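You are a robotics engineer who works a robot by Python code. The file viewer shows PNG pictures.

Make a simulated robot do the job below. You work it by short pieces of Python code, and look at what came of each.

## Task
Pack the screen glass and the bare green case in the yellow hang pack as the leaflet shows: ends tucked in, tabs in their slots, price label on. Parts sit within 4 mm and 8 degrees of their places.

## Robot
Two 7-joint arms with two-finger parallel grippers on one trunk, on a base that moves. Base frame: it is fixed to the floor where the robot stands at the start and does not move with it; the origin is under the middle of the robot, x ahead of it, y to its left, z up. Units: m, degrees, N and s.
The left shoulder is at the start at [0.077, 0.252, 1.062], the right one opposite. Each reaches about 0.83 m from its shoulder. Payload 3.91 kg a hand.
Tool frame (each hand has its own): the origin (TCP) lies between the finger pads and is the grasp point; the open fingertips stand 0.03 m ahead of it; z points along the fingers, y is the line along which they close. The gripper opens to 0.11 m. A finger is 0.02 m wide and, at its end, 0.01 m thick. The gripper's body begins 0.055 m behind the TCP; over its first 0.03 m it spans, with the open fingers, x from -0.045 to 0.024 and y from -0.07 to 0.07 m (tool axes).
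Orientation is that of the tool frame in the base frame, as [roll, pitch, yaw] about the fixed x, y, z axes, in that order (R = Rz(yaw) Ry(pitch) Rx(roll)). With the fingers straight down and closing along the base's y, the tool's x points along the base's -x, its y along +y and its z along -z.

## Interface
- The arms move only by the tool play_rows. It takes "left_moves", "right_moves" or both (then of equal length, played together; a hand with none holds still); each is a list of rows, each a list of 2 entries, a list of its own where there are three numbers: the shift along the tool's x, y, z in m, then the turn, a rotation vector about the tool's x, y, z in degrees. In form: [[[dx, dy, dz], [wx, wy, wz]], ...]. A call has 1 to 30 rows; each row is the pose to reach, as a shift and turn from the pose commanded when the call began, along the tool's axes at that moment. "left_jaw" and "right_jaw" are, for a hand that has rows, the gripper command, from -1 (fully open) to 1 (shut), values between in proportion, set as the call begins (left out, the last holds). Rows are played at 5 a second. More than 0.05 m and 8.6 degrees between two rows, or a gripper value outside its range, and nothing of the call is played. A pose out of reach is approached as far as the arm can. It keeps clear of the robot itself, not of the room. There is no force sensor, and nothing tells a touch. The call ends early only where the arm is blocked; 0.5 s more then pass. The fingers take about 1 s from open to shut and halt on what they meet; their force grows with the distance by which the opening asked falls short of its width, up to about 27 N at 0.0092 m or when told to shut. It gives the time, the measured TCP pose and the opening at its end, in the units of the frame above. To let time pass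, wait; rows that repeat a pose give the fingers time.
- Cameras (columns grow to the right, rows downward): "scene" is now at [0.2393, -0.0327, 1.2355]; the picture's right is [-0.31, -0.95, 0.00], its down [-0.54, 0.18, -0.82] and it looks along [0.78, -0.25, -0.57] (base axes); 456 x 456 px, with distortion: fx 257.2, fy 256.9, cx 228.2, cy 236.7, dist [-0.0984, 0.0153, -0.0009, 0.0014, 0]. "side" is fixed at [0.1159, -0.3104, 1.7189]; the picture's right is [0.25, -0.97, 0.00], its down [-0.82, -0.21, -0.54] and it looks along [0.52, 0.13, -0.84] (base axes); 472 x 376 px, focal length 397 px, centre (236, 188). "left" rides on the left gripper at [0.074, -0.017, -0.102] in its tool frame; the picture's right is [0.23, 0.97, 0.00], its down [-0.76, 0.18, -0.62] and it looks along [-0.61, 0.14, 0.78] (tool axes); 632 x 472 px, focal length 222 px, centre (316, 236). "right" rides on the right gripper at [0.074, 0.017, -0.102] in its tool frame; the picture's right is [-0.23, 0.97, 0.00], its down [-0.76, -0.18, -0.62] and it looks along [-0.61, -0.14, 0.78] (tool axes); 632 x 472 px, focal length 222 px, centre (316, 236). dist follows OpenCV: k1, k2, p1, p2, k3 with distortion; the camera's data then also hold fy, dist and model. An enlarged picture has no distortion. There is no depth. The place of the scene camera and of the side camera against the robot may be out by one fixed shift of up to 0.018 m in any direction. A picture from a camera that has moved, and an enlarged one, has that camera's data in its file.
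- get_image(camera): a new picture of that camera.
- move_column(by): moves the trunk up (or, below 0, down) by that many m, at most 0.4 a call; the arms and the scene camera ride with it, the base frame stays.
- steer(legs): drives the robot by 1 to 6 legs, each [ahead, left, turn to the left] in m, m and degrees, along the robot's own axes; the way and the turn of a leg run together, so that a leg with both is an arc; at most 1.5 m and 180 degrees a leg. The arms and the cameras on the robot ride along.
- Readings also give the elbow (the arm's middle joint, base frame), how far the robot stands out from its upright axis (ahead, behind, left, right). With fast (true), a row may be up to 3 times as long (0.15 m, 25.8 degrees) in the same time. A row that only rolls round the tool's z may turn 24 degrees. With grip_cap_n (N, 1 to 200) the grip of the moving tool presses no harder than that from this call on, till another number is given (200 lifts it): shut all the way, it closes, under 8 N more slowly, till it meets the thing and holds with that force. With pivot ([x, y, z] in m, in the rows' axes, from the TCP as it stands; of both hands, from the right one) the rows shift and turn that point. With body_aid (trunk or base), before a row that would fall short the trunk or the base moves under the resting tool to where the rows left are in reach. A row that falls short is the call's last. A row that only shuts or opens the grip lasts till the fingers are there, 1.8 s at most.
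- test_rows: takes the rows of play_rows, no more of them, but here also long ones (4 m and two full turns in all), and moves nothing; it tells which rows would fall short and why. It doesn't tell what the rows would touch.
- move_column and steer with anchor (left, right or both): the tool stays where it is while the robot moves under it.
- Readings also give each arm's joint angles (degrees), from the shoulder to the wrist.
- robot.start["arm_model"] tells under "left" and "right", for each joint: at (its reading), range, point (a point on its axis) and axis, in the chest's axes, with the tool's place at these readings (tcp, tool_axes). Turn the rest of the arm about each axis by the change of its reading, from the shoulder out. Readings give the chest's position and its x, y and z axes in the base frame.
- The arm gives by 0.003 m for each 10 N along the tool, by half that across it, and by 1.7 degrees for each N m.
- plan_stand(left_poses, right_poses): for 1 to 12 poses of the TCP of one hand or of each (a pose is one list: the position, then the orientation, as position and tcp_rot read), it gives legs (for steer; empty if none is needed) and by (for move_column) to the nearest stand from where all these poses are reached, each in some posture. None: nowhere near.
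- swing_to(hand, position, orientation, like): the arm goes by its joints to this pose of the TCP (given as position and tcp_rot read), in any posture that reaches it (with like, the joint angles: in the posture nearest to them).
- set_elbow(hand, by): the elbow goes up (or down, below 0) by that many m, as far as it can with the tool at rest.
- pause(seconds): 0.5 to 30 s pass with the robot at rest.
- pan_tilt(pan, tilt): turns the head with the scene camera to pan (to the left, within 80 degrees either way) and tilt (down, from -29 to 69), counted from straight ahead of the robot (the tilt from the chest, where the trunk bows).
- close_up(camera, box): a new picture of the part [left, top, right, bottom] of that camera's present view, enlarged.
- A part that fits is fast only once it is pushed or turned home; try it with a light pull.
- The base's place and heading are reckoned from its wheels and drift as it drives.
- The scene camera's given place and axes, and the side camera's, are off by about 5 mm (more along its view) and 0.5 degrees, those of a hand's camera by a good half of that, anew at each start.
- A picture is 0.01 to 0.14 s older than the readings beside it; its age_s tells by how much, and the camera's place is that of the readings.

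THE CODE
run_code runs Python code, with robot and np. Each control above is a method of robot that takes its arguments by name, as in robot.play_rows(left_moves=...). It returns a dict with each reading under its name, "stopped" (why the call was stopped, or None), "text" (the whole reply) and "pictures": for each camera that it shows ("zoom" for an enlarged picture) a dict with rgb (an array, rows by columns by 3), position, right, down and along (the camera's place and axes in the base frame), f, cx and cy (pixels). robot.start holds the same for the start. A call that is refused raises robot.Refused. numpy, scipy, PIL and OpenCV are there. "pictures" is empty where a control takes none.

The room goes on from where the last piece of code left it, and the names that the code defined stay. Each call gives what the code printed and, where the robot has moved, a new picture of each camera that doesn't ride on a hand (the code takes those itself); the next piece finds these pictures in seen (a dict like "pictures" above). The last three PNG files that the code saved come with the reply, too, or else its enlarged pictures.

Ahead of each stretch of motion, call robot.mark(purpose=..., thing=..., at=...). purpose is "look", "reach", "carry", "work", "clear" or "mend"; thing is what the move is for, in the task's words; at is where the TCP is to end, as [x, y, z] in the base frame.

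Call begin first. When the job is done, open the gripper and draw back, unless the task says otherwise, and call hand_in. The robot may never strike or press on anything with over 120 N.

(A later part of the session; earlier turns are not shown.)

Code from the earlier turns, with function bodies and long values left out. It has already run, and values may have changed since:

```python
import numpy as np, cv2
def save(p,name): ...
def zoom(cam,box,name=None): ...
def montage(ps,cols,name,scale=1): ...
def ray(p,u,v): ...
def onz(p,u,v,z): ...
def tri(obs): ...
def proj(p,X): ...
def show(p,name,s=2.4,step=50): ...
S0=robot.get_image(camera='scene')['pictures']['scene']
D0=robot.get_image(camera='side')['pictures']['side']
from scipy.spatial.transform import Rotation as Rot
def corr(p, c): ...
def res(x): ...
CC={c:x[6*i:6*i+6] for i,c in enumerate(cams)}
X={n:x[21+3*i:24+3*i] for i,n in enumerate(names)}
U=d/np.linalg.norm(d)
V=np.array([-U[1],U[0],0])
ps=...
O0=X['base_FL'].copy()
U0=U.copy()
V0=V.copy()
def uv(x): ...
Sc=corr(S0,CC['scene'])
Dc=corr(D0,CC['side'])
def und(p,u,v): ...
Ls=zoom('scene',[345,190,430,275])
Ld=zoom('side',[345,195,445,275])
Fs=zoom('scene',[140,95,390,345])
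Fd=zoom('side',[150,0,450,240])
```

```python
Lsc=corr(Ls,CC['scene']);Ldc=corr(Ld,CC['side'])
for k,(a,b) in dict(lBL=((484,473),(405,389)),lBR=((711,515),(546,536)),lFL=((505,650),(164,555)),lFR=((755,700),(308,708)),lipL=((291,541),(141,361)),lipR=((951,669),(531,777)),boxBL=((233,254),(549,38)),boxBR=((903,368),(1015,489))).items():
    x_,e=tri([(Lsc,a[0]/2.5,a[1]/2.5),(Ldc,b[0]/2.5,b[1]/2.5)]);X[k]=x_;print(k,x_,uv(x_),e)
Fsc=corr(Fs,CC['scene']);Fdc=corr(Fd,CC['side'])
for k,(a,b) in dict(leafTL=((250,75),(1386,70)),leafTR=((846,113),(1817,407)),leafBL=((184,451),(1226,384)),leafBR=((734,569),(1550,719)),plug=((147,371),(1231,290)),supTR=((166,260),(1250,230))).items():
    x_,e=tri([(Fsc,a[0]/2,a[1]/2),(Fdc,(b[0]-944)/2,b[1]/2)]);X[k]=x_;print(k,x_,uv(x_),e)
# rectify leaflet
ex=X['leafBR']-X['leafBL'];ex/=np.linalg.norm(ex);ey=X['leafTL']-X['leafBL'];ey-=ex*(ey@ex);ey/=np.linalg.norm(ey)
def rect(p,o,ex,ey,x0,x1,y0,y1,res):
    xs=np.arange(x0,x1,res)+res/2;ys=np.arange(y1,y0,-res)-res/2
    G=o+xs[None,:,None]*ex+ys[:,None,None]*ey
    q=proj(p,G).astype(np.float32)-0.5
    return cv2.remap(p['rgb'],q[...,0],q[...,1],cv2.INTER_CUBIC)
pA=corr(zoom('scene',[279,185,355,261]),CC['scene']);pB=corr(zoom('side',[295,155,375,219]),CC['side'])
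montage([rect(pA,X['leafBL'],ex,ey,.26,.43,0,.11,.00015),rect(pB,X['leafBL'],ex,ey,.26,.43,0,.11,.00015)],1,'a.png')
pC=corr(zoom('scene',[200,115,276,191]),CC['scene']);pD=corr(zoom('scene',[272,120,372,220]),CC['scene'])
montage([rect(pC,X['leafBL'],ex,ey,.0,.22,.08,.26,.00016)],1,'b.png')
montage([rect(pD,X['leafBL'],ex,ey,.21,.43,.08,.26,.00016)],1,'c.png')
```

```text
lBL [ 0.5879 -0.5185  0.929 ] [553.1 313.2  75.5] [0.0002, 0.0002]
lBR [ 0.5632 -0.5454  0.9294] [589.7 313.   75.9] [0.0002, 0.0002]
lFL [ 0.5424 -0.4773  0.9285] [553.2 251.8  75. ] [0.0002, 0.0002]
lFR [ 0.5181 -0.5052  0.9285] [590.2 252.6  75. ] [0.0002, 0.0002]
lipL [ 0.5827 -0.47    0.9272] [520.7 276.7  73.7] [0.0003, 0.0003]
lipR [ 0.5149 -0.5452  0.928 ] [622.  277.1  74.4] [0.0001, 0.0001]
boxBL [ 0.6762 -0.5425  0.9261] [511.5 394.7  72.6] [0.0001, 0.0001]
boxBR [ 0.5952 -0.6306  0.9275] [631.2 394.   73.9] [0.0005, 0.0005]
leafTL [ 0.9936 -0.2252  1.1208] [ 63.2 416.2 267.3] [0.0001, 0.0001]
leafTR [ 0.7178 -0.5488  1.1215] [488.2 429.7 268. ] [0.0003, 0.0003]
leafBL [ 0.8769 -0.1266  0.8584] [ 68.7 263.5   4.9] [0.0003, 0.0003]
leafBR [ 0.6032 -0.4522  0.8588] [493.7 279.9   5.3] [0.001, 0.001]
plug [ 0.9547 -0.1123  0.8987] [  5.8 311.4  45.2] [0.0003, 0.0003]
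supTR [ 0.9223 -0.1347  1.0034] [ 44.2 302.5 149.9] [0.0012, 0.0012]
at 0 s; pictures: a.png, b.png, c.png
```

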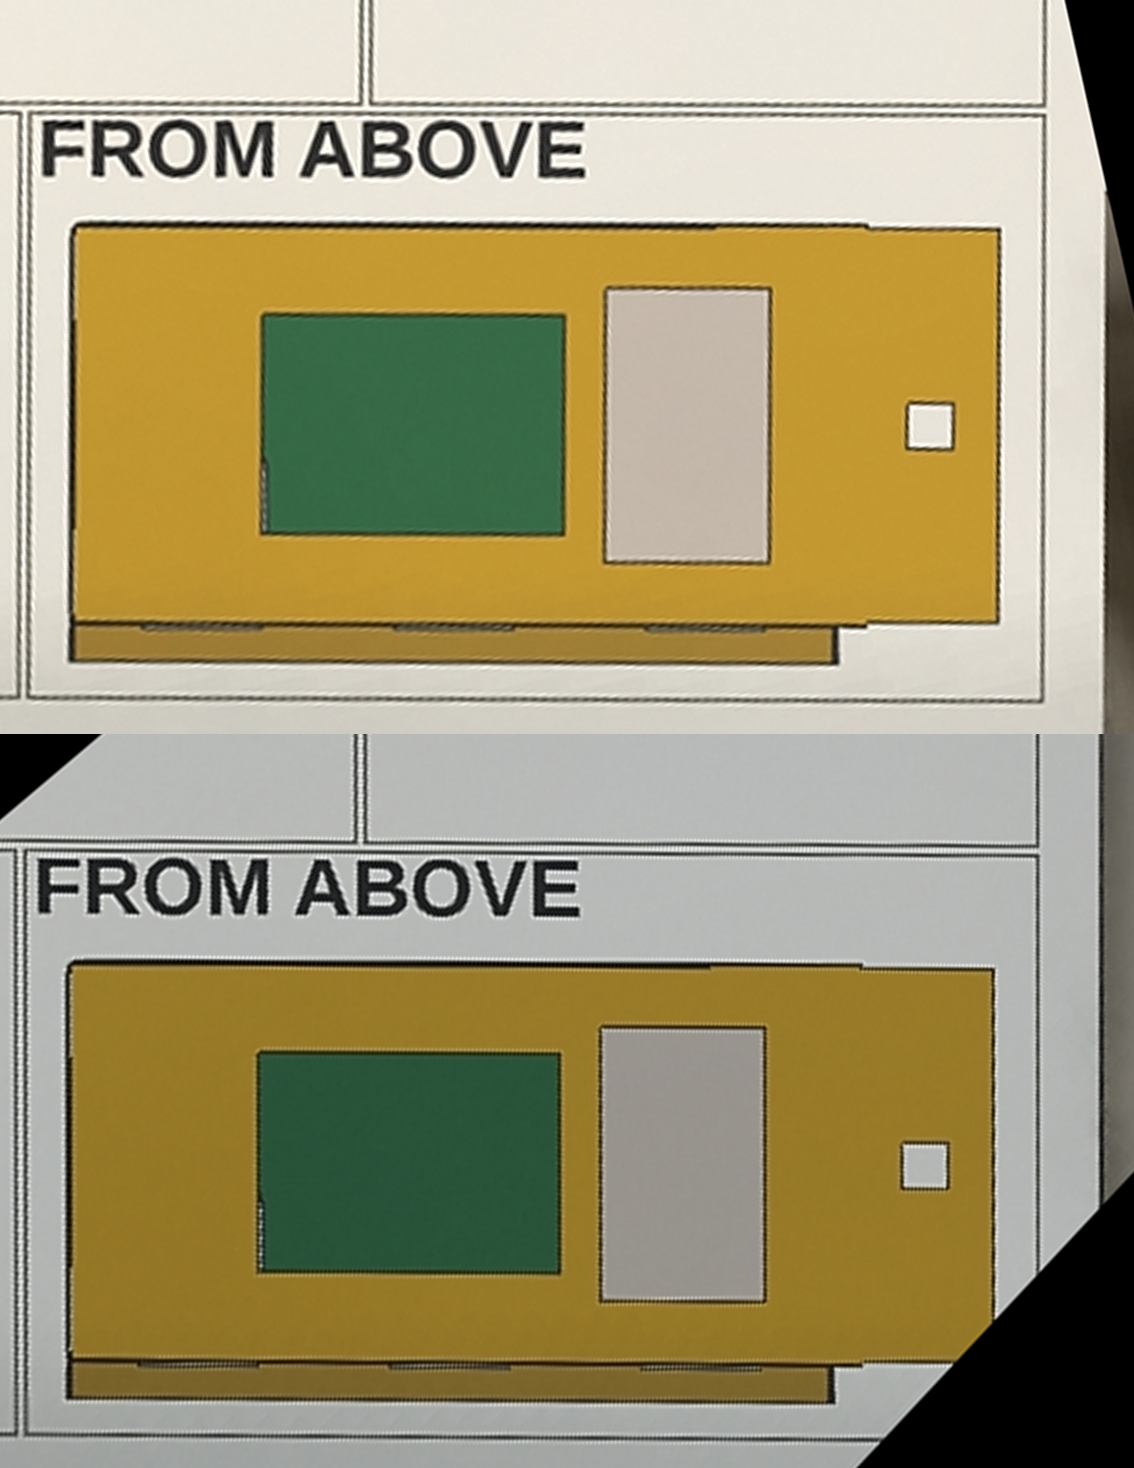

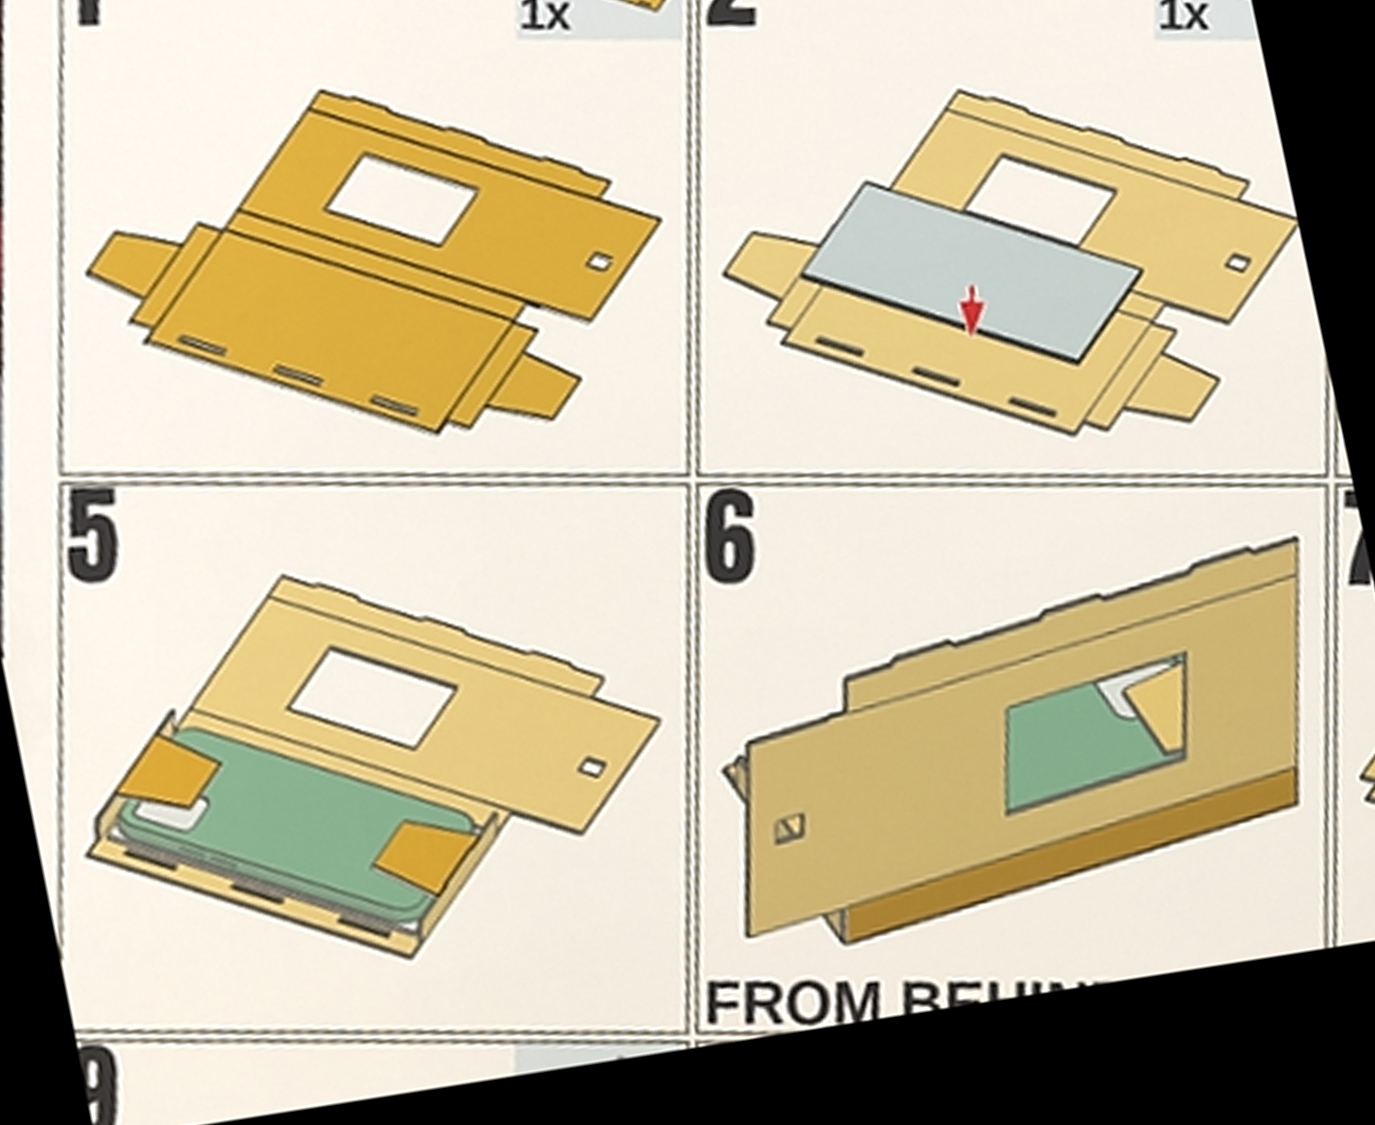

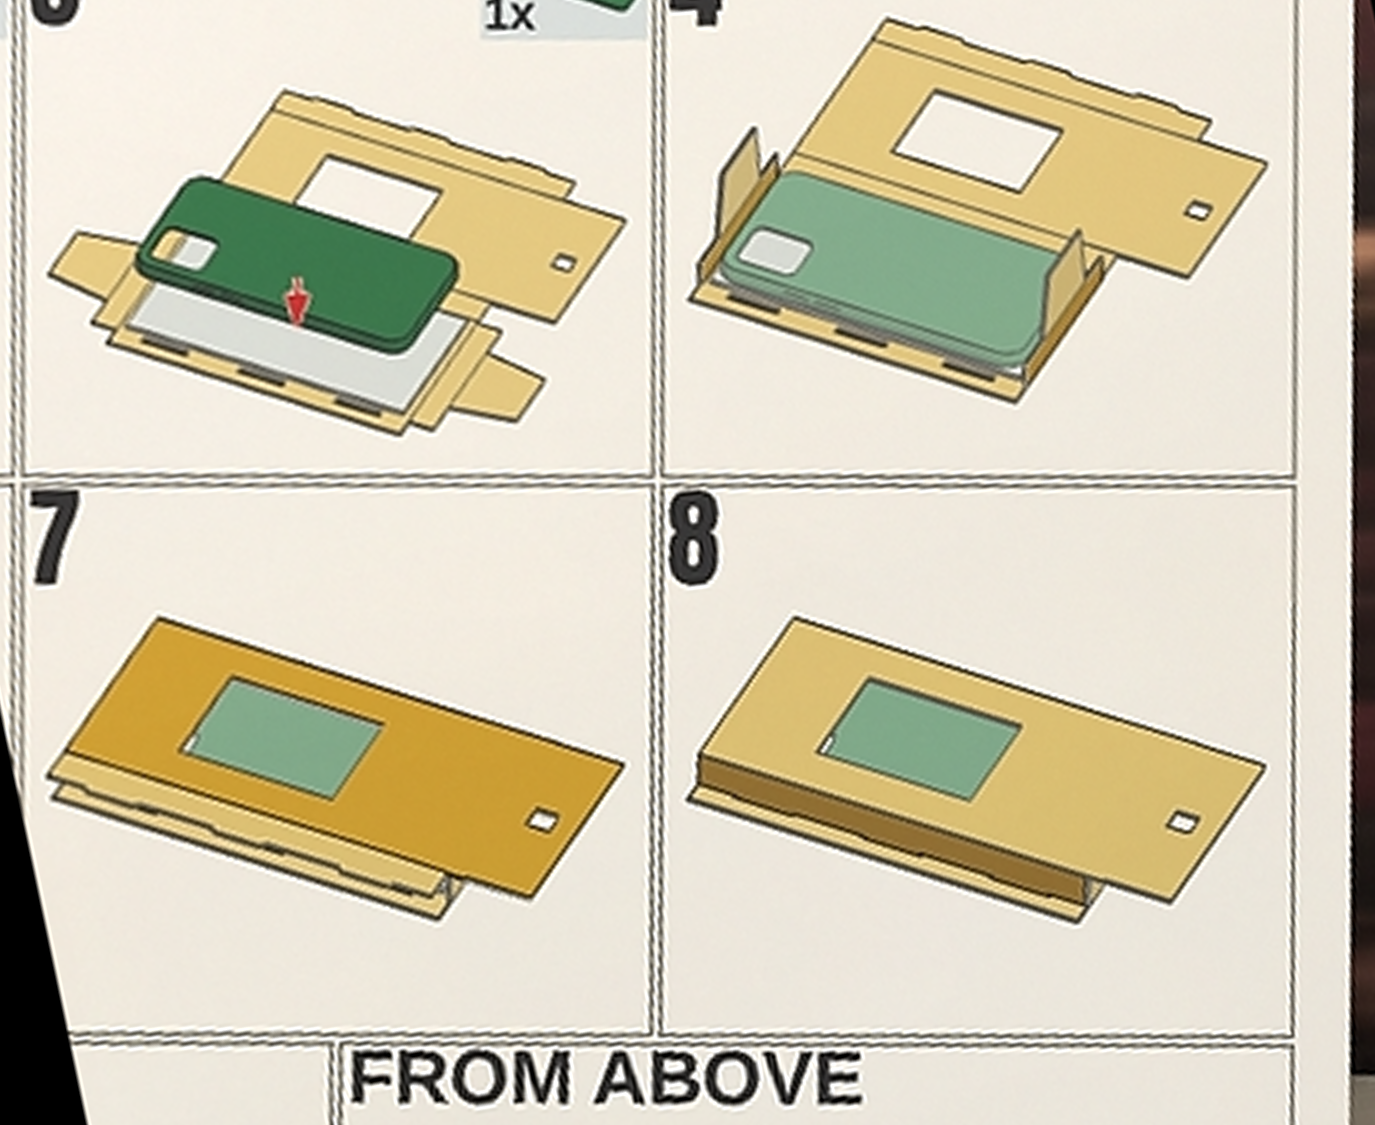

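```python
AM=robot.start['arm_model']
def fk(h,q,full=False):
    m=AM[h];R=np.eye(3);t=np.zeros(3);pts_=[];axs=[]
    for i in range(7):
        a=np.array(m['axis'][i]);a=a/np.linalg.norm(a);p=np.array(m['point'][i])
        pts_.append(R@p+t);axs.append(R@a)
        Ri=Rot.from_rotvec(a*np.radians(q[i]-m['at'][i])).as_matrix()
        t=R@(p-Ri@p)+t;R=R@Ri
    T=np.array(m['tool_axes']).T
    u_,_,vt=np.linalg.svd(T);T=u_@vt
    P_=R@np.array(m['tcp'])+t
    return (P_,R@T,np.array(pts_),np.array(axs)) if full else (P_,R@T)
def rpy2R(r): return Rot.from_euler('xyz',r,degrees=True).as_matrix()
def R2rpy(R): return Rot.from_matrix(R).as_euler('xyz',degrees=True)
st=robot.start
Cp=np.array(st['chest position']);CR=np.array(st['chest axes']).T
for h in ('left','right'):
    p_,R_=fk(h,st[h+'_joint angles']);print(Cp+CR@p_,R2rpy(CR@R_),st[h+'_position'])
def ik(h,p,R,q0,w=0.02,n=60):
    rg=np.array(AM[h]['range']);q=np.array(q0,float);mid=rg.mean(1);hf=(rg[:,1]-rg[:,0])/2
    for it in range(n):
        P_,R_,pp,ax=fk(h,q,True)
        e=np.concatenate([p-P_,0.2*Rot.from_matrix(R@R_.T).as_rotvec()])
        J=np.concatenate([np.cross(ax,P_-pp).T,0.2*ax.T])
        Jp=J.T@np.linalg.inv(J@J.T+1e-4*np.eye(6))
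        g=-((q-mid)/hf)**7*w*10 if it<n-10 else np.zeros(7)
        dq=Jp@e+(np.eye(7)-Jp@J)@g
        dq*=min(1,0.3/max(1e-9,np.abs(dq).max()))
        q=np.clip(q+np.degrees(dq),rg[:,0]+1,rg[:,1]-1)
        if it>=n-10 and np.linalg.norm(e)<1e-5: break
    return q,np.linalg.norm(e)
# tool orientation in pack axes (u,v,z): xdir angle = direction of tool x (deg from +u), tilt as extra rotation
def Rdown(ang):
    a=np.radians(ang);x=np.array([np.cos(a),np.sin(a),0]);z=np.array([0,0,-1.]);return np.stack([x,np.cross(z,x),z],1)
def Rax(ax,d): return Rot.from_rotvec(np.array(ax,float)*np.radians(d)).as_matrix()
def to_chest(stand,puv,Ruv,cp=Cp,cr=CR):
    su,sv=stand
    B=np.array([[0,1,0],[-1,0,0],[0,0,1.]])  # uv -> robot axes
    p=B@np.array([(puv[0]-su)/1e3,(puv[1]-sv)/1e3,0])+[0,0,0.8535+puv[2]/1e3]
    return cr.T@(p-cp),cr.T@B@Ruv
def margin(h,q):
    rg=np.array(AM[h]['range']);return np.minimum(q-rg[:,0],rg[:,1]-q).min()
def chain(h,stand,poses,q0=None,cp=Cp,cr=CR):
    q=np.array(st[h+'_joint angles'] if q0 is None else q0)
    for nm,p,R in poses:
        q,e=ik(h,*to_chest(stand,p,R,cp,cr),q)
        el=cp+cr@fk(h,q,True)[2][3]
        print(f'{h} {nm:10s}',np.round(q),'err %.4f'%e,'marg %.0f'%margin(h,q),'elbow',np.round(el,2))
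for stand in [(260,-400),(260,-460)]:
    print(stand)
    chain('right',stand,[('glass',(431,62,35),Rdown(-90)),('place',(125,52,32),Rdown(-180)),('case',(525,62,35),Rdown(-90)),('label',(571,263,105),Rdown(-90)),('labelpl',(175,25,48),Rdown(-90))])
    chain('right',stand,[('mid',(431,62,135),Rdown(0)),('glass',(431,62,35),Rdown(90)),('place',(125,52,32),Rdown(0)),('flap',(240,52,30),Rdown(0)),('hang',(230,157,30),Rdown(0)),('hang60',(230,100,70),Rax([1,0,0],60)@Rdown(0))])
    chain('left',stand,[('mid',(0,0,135),Rdown(-90)),('flap',(0,52,30),Rdown(-180)),('hold',(80,52,45),Rdown(-180))])
    chain('left',stand,[('mid',(0,0,135),Rdown(-90)),('flap',(0,52,30),Rdown(0)),('hold',(80,52,45),Rdown(0))])
```

```text
[0.4016 0.1598 1.0646] [179.9481  -0.0003 179.9395] [0.4016, 0.1596, 1.0635]
[ 0.351  -0.5069  1.0639] [179.9793   0.1219 179.9351] [0.3494, -0.5074, 1.0636]
(260, -400)
right glass      [-37. 140.  68. 115. 101. -76.  71.] err 0.0000 marg 7 elbow [ 0.34 -0.44  1.15]
right place      [-48. 146.  82. 100.  97. -80. 171.] err 0.2817 marg 1 elbow [ 0.37 -0.41  1.11]
right case       [-29. 127.  57. 117. 102. -74.  58.] err 0.0000 marg 20 elbow [ 0.28 -0.5   1.16]
right label      [-42. 146.  74.  56. 105. -91.  22.] err 0.0258 marg 1 elbow [ 0.36 -0.41  1.13]
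right labelpl    [-50. 146.  87. 106.  97. -85. 101.] err 0.2368 marg 1 elbow [ 0.37 -0.41  1.1 ]
right mid        [-27. 140.  73. 112. 113. -85. -23.] err 0.0000 marg 7 elbow [ 0.32 -0.44  1.19]
right glass      [ -37.  140.   68.  115.  101.  -76. -109.] err 0.0000 marg 7 elbow [ 0.34 -0.44  1.15]
right place      [-52. 146.  86. 100.  94. -85.  12.] err 0.3058 marg 1 elbow [ 0.37 -0.41  1.09]
right flap       [-52. 146.  86. 105.  94. -85.   2.] err 0.1689 marg 1 elbow [ 0.37 -0.41  1.09]
right hang       [-53. 146.  85.  86.  95. -86. -14.] err 0.2342 marg 1 elbow [ 0.37 -0.41  1.08]
right hang60     [ -59.  146.   82.  126.   30. -111.   21.] err 0.2325 marg 1 elbow [ 0.37 -0.41  1.05]
left mid        [ 140.   61.  -88.  126.  -72.   99. -113.] err 0.0000 marg 16 elbow [0.26 0.53 1.12]
left flap       [ 123.   58.  -89.  120.  -89.   91. -171.] err 0.1293 marg 1 elbow [0.28 0.52 1.07]
left hold       [ 122.   45.  -85.  118.  -88.   94. -171.] err 0.0899 marg 1 elbow [0.33 0.46 1.06]
left mid        [ 140.   61.  -88.  126.  -72.   99. -113.] err 0.0000 marg 16 elbow [0.26 0.53 1.12]
left flap       [128.  57. -95. 119. -87.  89. -28.] err 0.0000 marg 25 elbow [0.28 0.52 1.08]
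left hold       [131.  45. -95. 118. -84.  88. -17.] err 0.0000 marg 26 elbow [0.33 0.46 1.1 ]
(260, -460)
right glass      [-41. 144.  70. 101. 102. -78.  62.] err 0.0000 marg 3 elbow [ 0.35 -0.42  1.14]
right place      [-51. 146.  83.  91.  97. -83. 171.] err 0.3144 marg 1 elbow [ 0.37 -0.41  1.1 ]
right case       [-34. 133.  60. 103. 103. -75.  50.] err 0.0000 marg 14 elbow [ 0.31 -0.48  1.15]
right label      [-47. 146.  80.  38. 101. -94.  15.] err 0.1899 marg 1 elbow [ 0.37 -0.41  1.11]
right labelpl    [-51. 146.  86.  96.  97. -86.  92.] err 0.2569 marg 1 elbow [ 0.37 -0.41  1.1 ]
right mid        [-32. 145.  75.  98. 111. -87. -31.] err 0.0000 marg 2 elbow [ 0.34 -0.42  1.18]
right glass      [ -41.  144.   71.  101.  101.  -78. -118.] err 0.0000 marg 3 elbow [ 0.35 -0.42  1.13]
right place      [-53. 146.  86.  91.  95. -86.   2.] err 0.3292 marg 1 elbow [ 0.37 -0.41  1.08]
right flap       [-53. 146.  85.  94.  95. -86.  -8.] err 0.1950 marg 1 elbow [ 0.37 -0.41  1.09]
right hang       [-54. 146.  85.  74.  95. -87. -22.] err 0.2809 marg 1 elbow [ 0.37 -0.41  1.08]
right hang60     [ -59.  146.   84.  116.   28. -101.   13.] err 0.2278 marg 1 elbow [ 0.37 -0.41  1.05]
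left mid        [ 140.   55.  -91.  114.  -75.   98. -120.] err 0.0000 marg 17 elbow [0.28 0.51 1.13]
left flap       [ 123.   51.  -90.  106.  -89.   91. -171.] err 0.1553 marg 1 elbow [0.31 0.49 1.07]
left hold       [ 123.   40.  -87.  104.  -89.   94. -171.] err 0.1215 marg 1 elbow [0.35 0.44 1.07]
left mid        [ 140.   55.  -91.  114.  -75.   98. -120.] err 0.0000 marg 17 elbow [0.28 0.51 1.13]
left flap       [128.  51. -96. 106. -87.  88. -36.] err 0.0000 marg 27 elbow [0.31 0.49 1.08]
left hold       [131.  40. -96. 104. -84.  87. -26.] err 0.0000 marg 28 elbow [0.35 0.44 1.1 ]
at 0 s; pictures: none, as the robot has not moved
```

```python
rng=np.random.default_rng(0)
def multi(h,stand,p,R,n=14,cp=Cp,cr=CR):
    rg=np.array(AM[h]['range']);out=[]
    for i in range(n):
        q0=rng.uniform(rg[:,0]*.8,rg[:,1]*.8)
        q,e=ik(h,*to_chest(stand,p,R,cp,cr),q0)
        if e<1e-3 and not any(np.abs(q-o).max()<25 for o in out): out.append(q)
    return out
stand=(260,-430)
for nm,p,R in [('place0',(125,52,32),Rdown(0)),('place180',(125,52,32),Rdown(180))]:
    for q in multi('right',stand,p,R): print(nm,np.round(q),round(margin('right',q)))
for q0 in ([130,45,95,118,84,-88,17],[130,45,-95,118,-84,88,-17]):
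  for stand in [(260,-400),(260,-450)]:
    print(stand,q0)
    chain('right',stand,[('glass',(431,62,35),Rdown(90)),('place',(125,52,32),Rdown(0)),('case',(525,62,35),Rdown(90)),('flap',(240,52,30),Rdown(0)),('hang',(230,157,30),Rdown(0)),('hang60',(230,100,70),Rax([1,0,0],60)@Rdown(0)),('label',(571,263,105),Rdown(90)),('labelpl',(175,25,48),Rdown(90))],q0)
    chain('right',stand,[('glass',(431,62,35),Rdown(-90)),('place',(125,52,32),Rdown(180)),('flap',(240,52,30),Rdown(180)),('hang',(230,157,30),Rdown(180)),('hang60',(230,100,70),Rax([1,0,0],60)@Rdown(180)),('label',(571,263,105),Rdown(-90)),('labelpl',(175,25,48),Rdown(-90))],q0)
```

```text
place0 [123. -10. -88.  70. -90.  92. 170.] 2
place0 [116. -11. -80.  70.  80. -99. -11.] 12
place180 [119. -11. -84.  69.  85. -95. 170.] 2
place180 [124. -10. -90.  70. -88.  90. -10.] 13
(260, -400) [130, 45, 95, 118, 84, -88, 17]
right glass      [169. -22. 146. 123.  65.  50. -42.] err 0.1804 marg 1 elbow [ 0.31 -0.14  1.28]
right place      [169. -22. 146. 143.  91.  49.  91.] err 0.5769 marg 1 elbow [ 0.31 -0.14  1.28]
right case       [169. -22. 146. 128.  83.  45. 171.] err 0.3690 marg 1 elbow [ 0.31 -0.14  1.27]
right flap       [169. -22. 146. 135.  81.  50.  71.] err 0.4143 marg 1 elbow [ 0.31 -0.14  1.28]
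right hang       [169. -22. 146. 105.  63.  54.  78.] err 0.3648 marg 1 elbow [ 0.31 -0.14  1.28]
right hang60     [169. -22. 146. 143. 163.  54. -19.] err 0.4527 marg 1 elbow [ 0.31 -0.14  1.28]
right label      [140. -19. 111.  55.  68.  88. -33.] err 0.0000 marg 4 elbow [ 0.39 -0.17  1.15]
right labelpl    [169. -22. 146. 143.  88.  52.  -5.] err 0.5088 marg 1 elbow [ 0.31 -0.14  1.28]
right glass      [169. -22. 146. 114. 163. -64. -12.] err 0.3740 marg 1 elbow [ 0.31 -0.14  1.28]
right place      [169. -22. 146. 115. 163. -98.  88.] err 0.6422 marg 1 elbow [ 0.31 -0.14  1.28]
right flap       [169. -22. 146. 117. 163. -86.  85.] err 0.5476 marg 1 elbow [ 0.31 -0.14  1.28]
right hang       [169. -22. 146.  99. 163. -83. 101.] err 0.5566 marg 1 elbow [ 0.31 -0.14  1.28]
right hang60     [169. -22. 146. 143. 163.  53. 161.] err 0.4534 marg 1 elbow [ 0.31 -0.14  1.28]
right label      [137. -20. 106.  55.  72.  90. 147.] err 0.0000 marg 3 elbow [ 0.39 -0.17  1.14]
right labelpl    [169. -22. 146. 143.  88.  52. 171.] err 0.5026 marg 1 elbow [ 0.31 -0.14  1.28]
(260, -450) [130, 45, 95, 118, 84, -88, 17]
right glass      [169. -22. 146. 110.  58.  52. -35.] err 0.1653 marg 1 elbow [ 0.31 -0.14  1.28]
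right place      [169. -22. 146. 128.  81.  50.  86.] err 0.5272 marg 1 elbow [ 0.31 -0.14  1.28]
right case       [166. -22. 146. 106.  54.  52. -44.] err 0.0615 marg 1 elbow [ 0.32 -0.14  1.26]
right flap       [169. -22. 146. 121.  72.  51.  72.] err 0.3842 marg 1 elbow [ 0.31 -0.14  1.28]
right hang       [162. -22. 146.  83.  53.  60.  87.] err 0.3166 marg 1 elbow [ 0.34 -0.14  1.24]
right hang60     [169. -22. 146. 143. 163.  48. -10.] err 0.4827 marg 1 elbow [ 0.31 -0.14  1.28]
right label      [131.   0. 101.  11.  77.  96. -11.] err 0.0010 marg 9 elbow [ 0.41 -0.28  1.11]
right labelpl    [169. -22. 146. 131.  79.  53.  -9.] err 0.4742 marg 1 elbow [ 0.31 -0.14  1.28]
right glass      [169. -22. 146. 103. 163. -66.  -6.] err 0.3705 marg 1 elbow [ 0.31 -0.14  1.28]
right place      [169. -22. 146. 108. 163. -96.  98.] err 0.6478 marg 1 elbow [ 0.31 -0.14  1.28]
right flap       [169. -22. 146. 109. 163. -84.  93.] err 0.5493 marg 1 elbow [ 0.31 -0.14  1.28]
right hang       [169. -22. 146.  87. 163. -83. 107.] err 0.5526 marg 1 elbow [ 0.31 -0.14  1.28]
right hang60     [169. -22. 146. 143. 163.  48. 170.] err 0.4841 marg 1 elbow [ 0.31 -0.14  1.28]
right label      [131.   0.  98.  11.  81.  97. 169.] err 0.0010 marg 3 elbow [ 0.41 -0.28  1.11]
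right labelpl    [169. -22. 146. 131.  80.  53. 171.] err 0.4734 marg 1 elbow [ 0.31 -0.14  1.28]
(260, -400) [130, 45, -95, 118, -84, 88, -17]
right glass      [130.  42. -96. 115. -86.  87.  73.] err 0.0000 marg 28 elbow [ 0.34 -0.45  1.09]
right place      [ 143.  -13. -112.   77.  -62.   70.  171.] err 0.0000 marg 1 elbow [ 0.38 -0.15  1.17]
right case       [129.  57. -96. 117. -87.  88.  60.] err 0.0000 marg 27 elbow [ 0.28 -0.52  1.09]
right flap       [ 148.    5. -117.   99.  -65.   64.  171.] err 0.0014 marg 1 elbow [ 0.38 -0.25  1.2 ]
right hang       [ 134.    2. -107.   71.  -73.   79.  156.] err 0.0000 marg 16 elbow [ 0.41 -0.23  1.12]
right hang60     [ 102.    8.  -81.  118. -163.  111.  171.] err 0.0328 marg 1 elbow [ 0.39 -0.27  0.95]
right label      [134.  32. -97.  55. -81.  95.  23.] err 0.0000 marg 20 elbow [ 0.37 -0.4   1.12]
right labelpl    [132.  -0. -95.  93. -80.  84.  92.] err 0.0000 marg 23 elbow [ 0.41 -0.22  1.12]
right glass      [ 129.   42.  -96.  115.  -86.   87. -107.] err 0.0000 marg 28 elbow [ 0.34 -0.45  1.09]
right place      [129.  -9. -96.  77. -82.  85.  -4.] err 0.0000 marg 14 elbow [ 0.4  -0.17  1.1 ]
right flap       [130.  11. -97.  99. -83.  83.  -3.] err 0.0000 marg 32 elbow [ 0.41 -0.28  1.1 ]
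right hang       [128.   3. -97.  71. -82.  85. -23.] err 0.0000 marg 26 elbow [ 0.41 -0.24  1.09]
right hang60     [ 142.    2. -114.  117. -137.   90.   34.] err 0.0000 marg 25 elbow [ 0.4  -0.24  1.16]
right label      [ 134.   32.  -97.   55.  -81.   95. -157.] err 0.0000 marg 15 elbow [ 0.37 -0.4   1.12]
right labelpl    [132.  -0. -95.  93. -80.  84. -88.] err 0.0000 marg 23 elbow [ 0.41 -0.22  1.12]
(260, -450) [130, 45, -95, 118, -84, 88, -17]
right glass      [130.  38. -97. 104. -85.  86.  65.] err 0.0000 marg 29 elbow [ 0.35 -0.44  1.09]
right place      [ 133.  -13. -103.   64.  -73.   81.  164.] err 0.0000 marg 8 elbow [ 0.39 -0.15  1.12]
right case       [129.  52. -96. 106. -86.  88.  54.] err 0.0000 marg 27 elbow [ 0.31 -0.49  1.09]
right flap       [ 137.    7. -107.   87.  -74.   76.  166.] err 0.0000 marg 6 elbow [ 0.4  -0.26  1.14]
right hang       [ 129.   -3. -101.   53.  -78.   85.  145.] err 0.0000 marg 20 elbow [ 0.41 -0.2   1.09]
right hang60     [ 104.    9.  -81.  109. -163.  102.  171.] err 0.0193 marg 1 elbow [ 0.4  -0.27  0.97]
right label      [130.  10. -90.  11. -90.  97.   0.] err 0.0010 marg 9 elbow [ 0.41 -0.28  1.11]
right labelpl    [131.  -1. -96.  82. -81.  86.  83.] err 0.0000 marg 22 elbow [ 0.41 -0.22  1.11]
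right glass      [ 129.   39.  -96.  104.  -85.   87. -115.] err 0.0000 marg 28 elbow [ 0.35 -0.44  1.09]
right place      [128. -12. -96.  64. -82.  86. -15.] err 0.0000 marg 11 elbow [ 0.4  -0.15  1.09]
right flap       [129.   9. -97.  87. -83.  84. -12.] err 0.0000 marg 31 elbow [ 0.41 -0.27  1.1 ]
right hang       [127.  -3. -97.  53. -82.  87. -35.] err 0.0000 marg 20 elbow [ 0.41 -0.21  1.08]
right hang60     [ 139.    4. -114.  109. -139.   85.   27.] err 0.0000 marg 25 elbow [ 0.4  -0.25  1.15]
right label      [ 130.   12.  -95.   14.  -85.   97. -171.] err 0.0250 marg 1 elbow [ 0.41 -0.29  1.11]
right labelpl    [131.  -1. -96.  82. -80.  85. -97.] err 0.0000 marg 22 elbow [ 0.41 -0.22  1.11]
at 0 s; pictures: none, as the robot has not moved
```

```python
tgt=O0+0.205*U0-0.400*V0
th=np.degrees(np.arctan2(V0[1],V0[0]))+0.1
dxy=tgt[:2]-np.array([0.0016,-0.0001]);hh=np.radians(th/2)
tw=Rax([0,0,1],-th/2)[:2,:2]@dxy*hh/np.sin(hh)
print(tgt,th,tw)
robot.mark(purpose='reach',thing='yellow hang pack',at=[float(v) for v in O0+0.085*U0+0.05*V0+[0,0,0.2]])
r=robot.steer(legs=[[float(tw[0]),float(tw[1]),float(th)]]);print(r['text'])
r=robot.pan_tilt(pan=-6,tilt=52);print(r['text'])
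```

```text
[0.2943 0.2188 0.8535] -42.16633472078486 [0.1988 0.3166]
time: 3.4
left_position: [0.6971, 0.0531, 1.0636]
left_tcp_rot: [179.9, 0.1, 137.6]
left_finger_gap: 0.1098
left_joint angles: [129.9, 36.9, -62.5, 116.5, -68.5, 115.2, -94.0]
left_elbow: [0.8473, 0.2873, 1.1112]
right_position: [0.2102, -0.4047, 1.0642]
right_tcp_rot: [-180.0, 0.1, 137.4]
right_finger_gap: 0.1099
right_joint angles: [57.2, 109.5, -5.3, 109.3, 114.1, -102.7, 16.9]
right_elbow: [-0.0479, -0.2513, 1.1722]
trunk travel left (down, up): [-0.325, 0.189]
robot x, y, heading: [0.2932, 0.2043, -42.4]
stands out: [0.452, 0.312, 0.505, 0.639]
chest position: [0.3373, 0.1651, 1.0728]
chest axes: [[0.6247, -0.5701, -0.5335], [0.6742, 0.7385, 0.0003], [0.3938, -0.3599, 0.8458]]
head pan, tilt: [-18.0, 34.9]
time: 4.6
left_position: [0.6985, 0.0533, 1.064]
left_tcp_rot: [179.9, 0.1, 137.6]
left_finger_gap: 0.1098
left_joint angles: [129.9, 36.9, -62.5, 116.6, -68.5, 115.2, -94.0]
left_elbow: [0.8473, 0.2873, 1.1112]
right_position: [0.2116, -0.4047, 1.0642]
right_tcp_rot: [-180.0, 0.1, 137.4]
right_finger_gap: 0.1099
right_joint angles: [57.2, 109.5, -5.3, 109.3, 114.1, -102.7, 16.9]
right_elbow: [-0.0479, -0.2513, 1.1722]
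trunk travel left (down, up): [-0.325, 0.189]
robot x, y, heading: [0.2935, 0.2044, -42.4]
stands out: [0.453, 0.311, 0.505, 0.638]
chest position: [0.3379, 0.1655, 1.0731]
chest axes: [[0.6245, -0.5703, -0.5337], [0.6744, 0.7384, 0.0], [0.3941, -0.3599, 0.8457]]
head pan, tilt: [-6.1, 51.9]
at 5 s; pictures: scene, side
```

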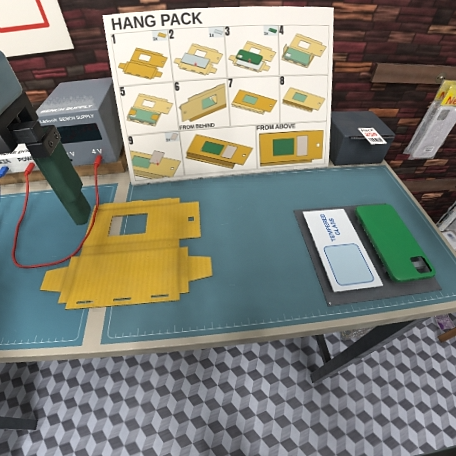

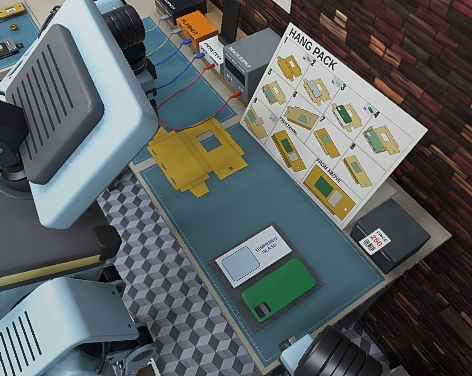

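```python
ST=r
L1=robot.get_image(camera='left')['pictures']['left'];R1=robot.get_image(camera='right')['pictures']['right']
montage([L1,R1],1,'a.png',1.4)
Zs2=zoom('scene',[35,160,225,350]);Gs2=zoom('scene',[285,175,445,335])
show(Zs2,'b.png',2.5);show(Gs2,'c.png',2.5)
```

```text
at 5 s; pictures: a.png, b.png, c.png
```

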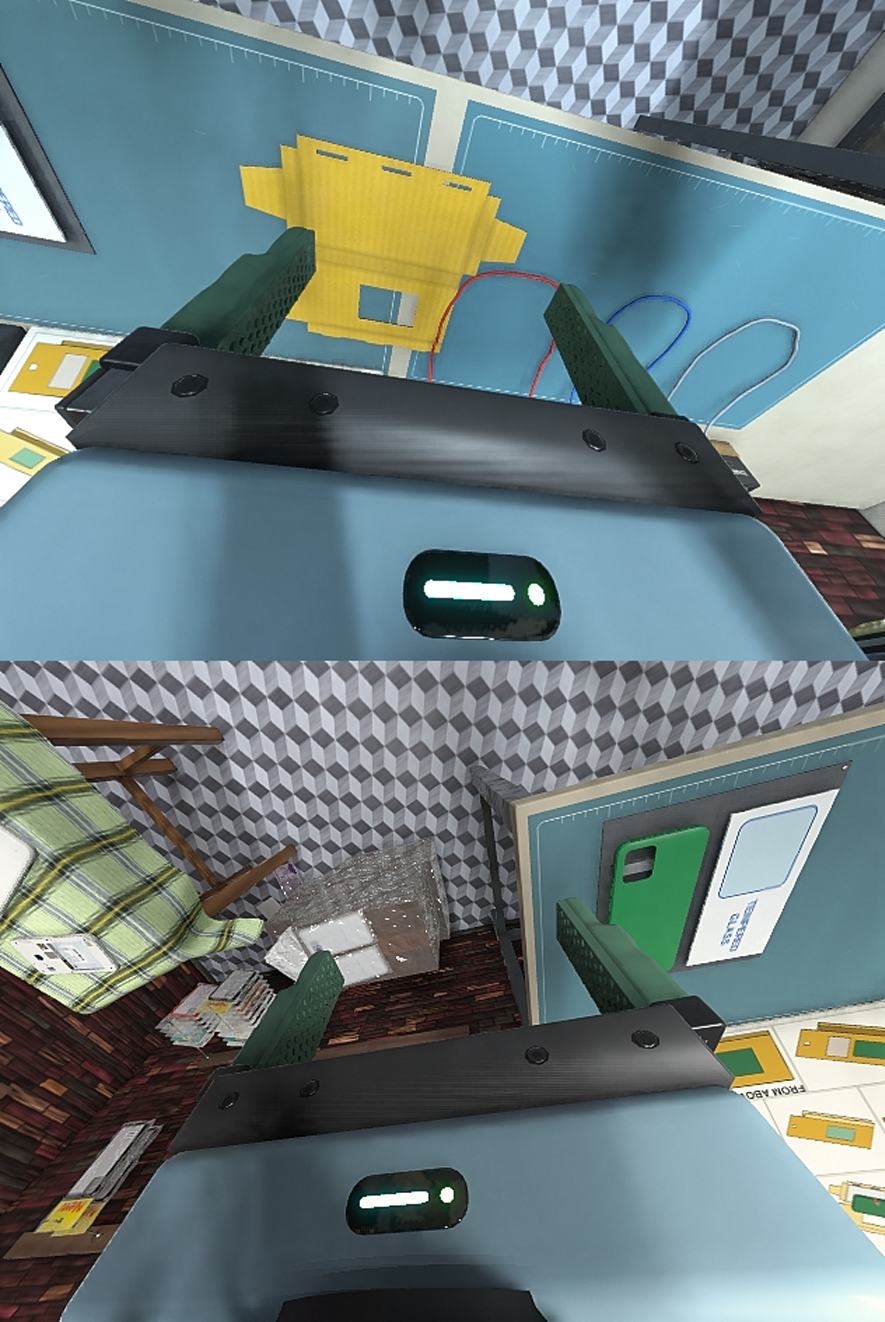

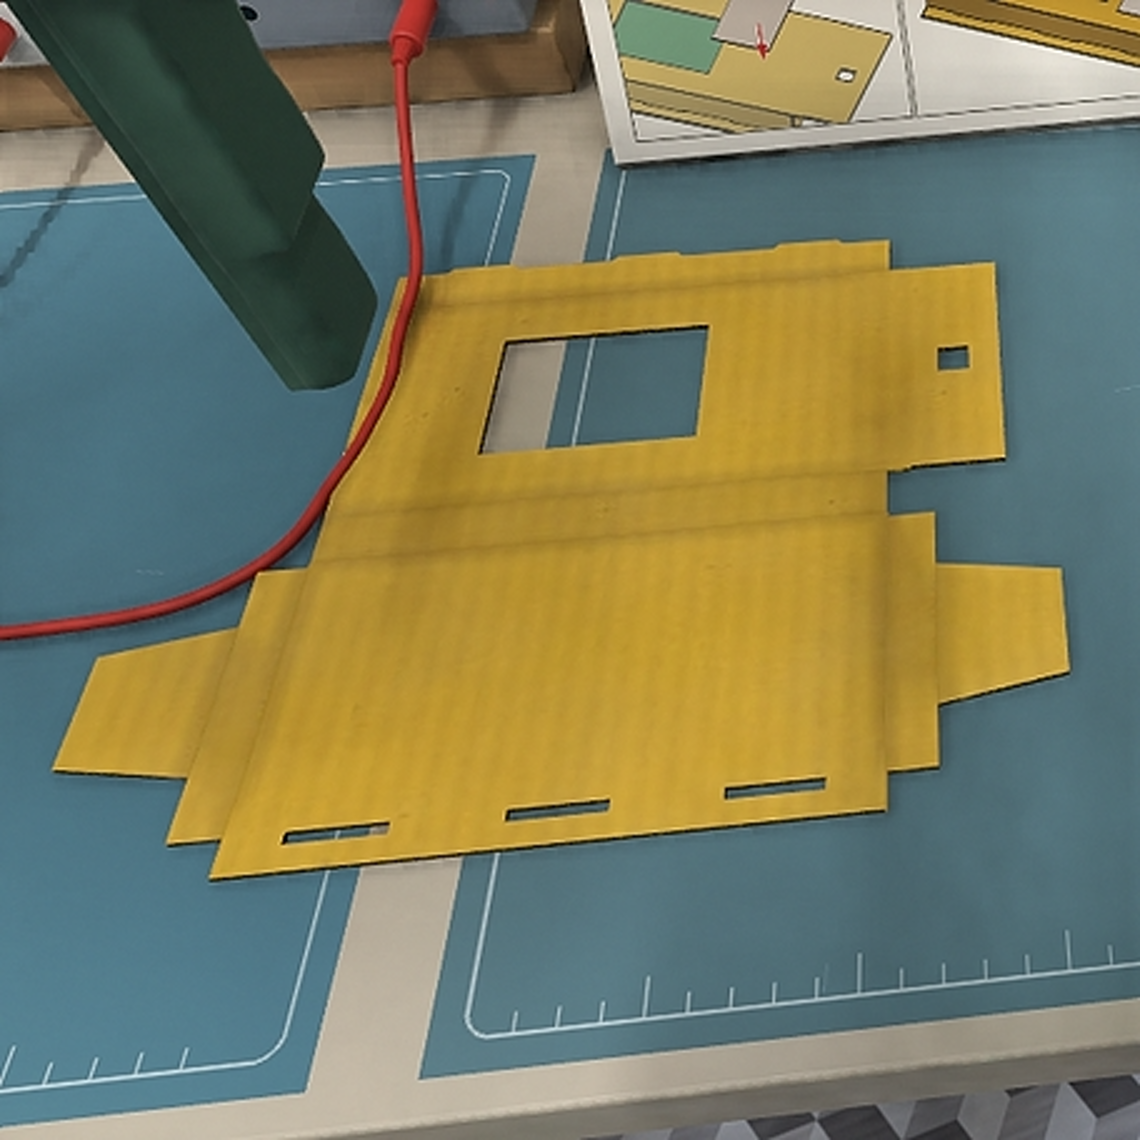

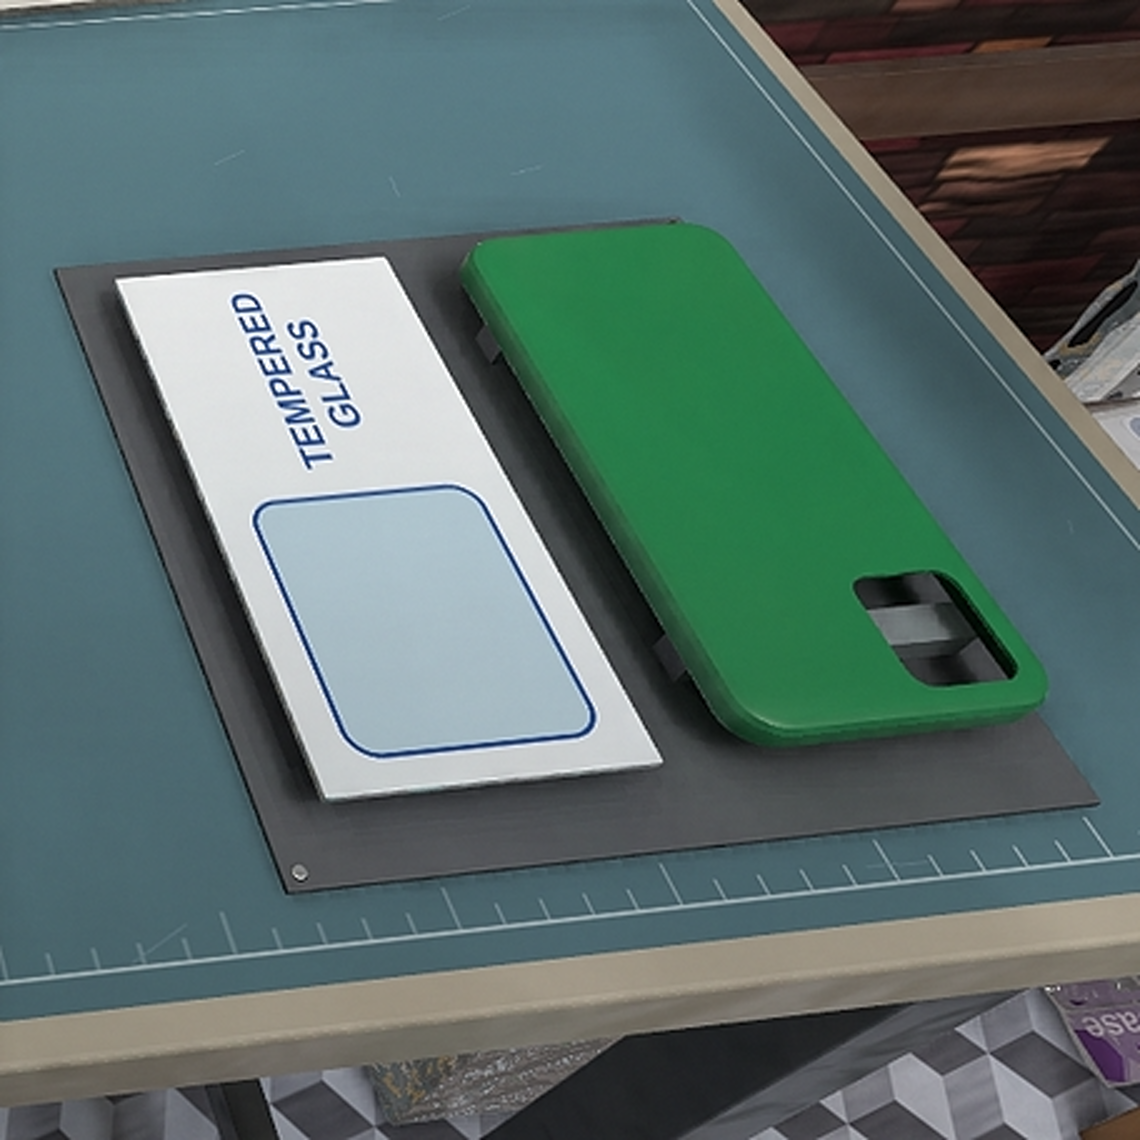

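```python
Zl2=zoom('left',[160,85,390,260]);Gr2=zoom('right',[410,60,620,230])
show(Zl2,'a.png',2);show(Gr2,'b.png',2)
print(Zl2['rgb'].shape,Gr2['rgb'].shape)
```

```text
(472, 632, 3) (472, 632, 3)
at 5 s; pictures: a.png, b.png
```

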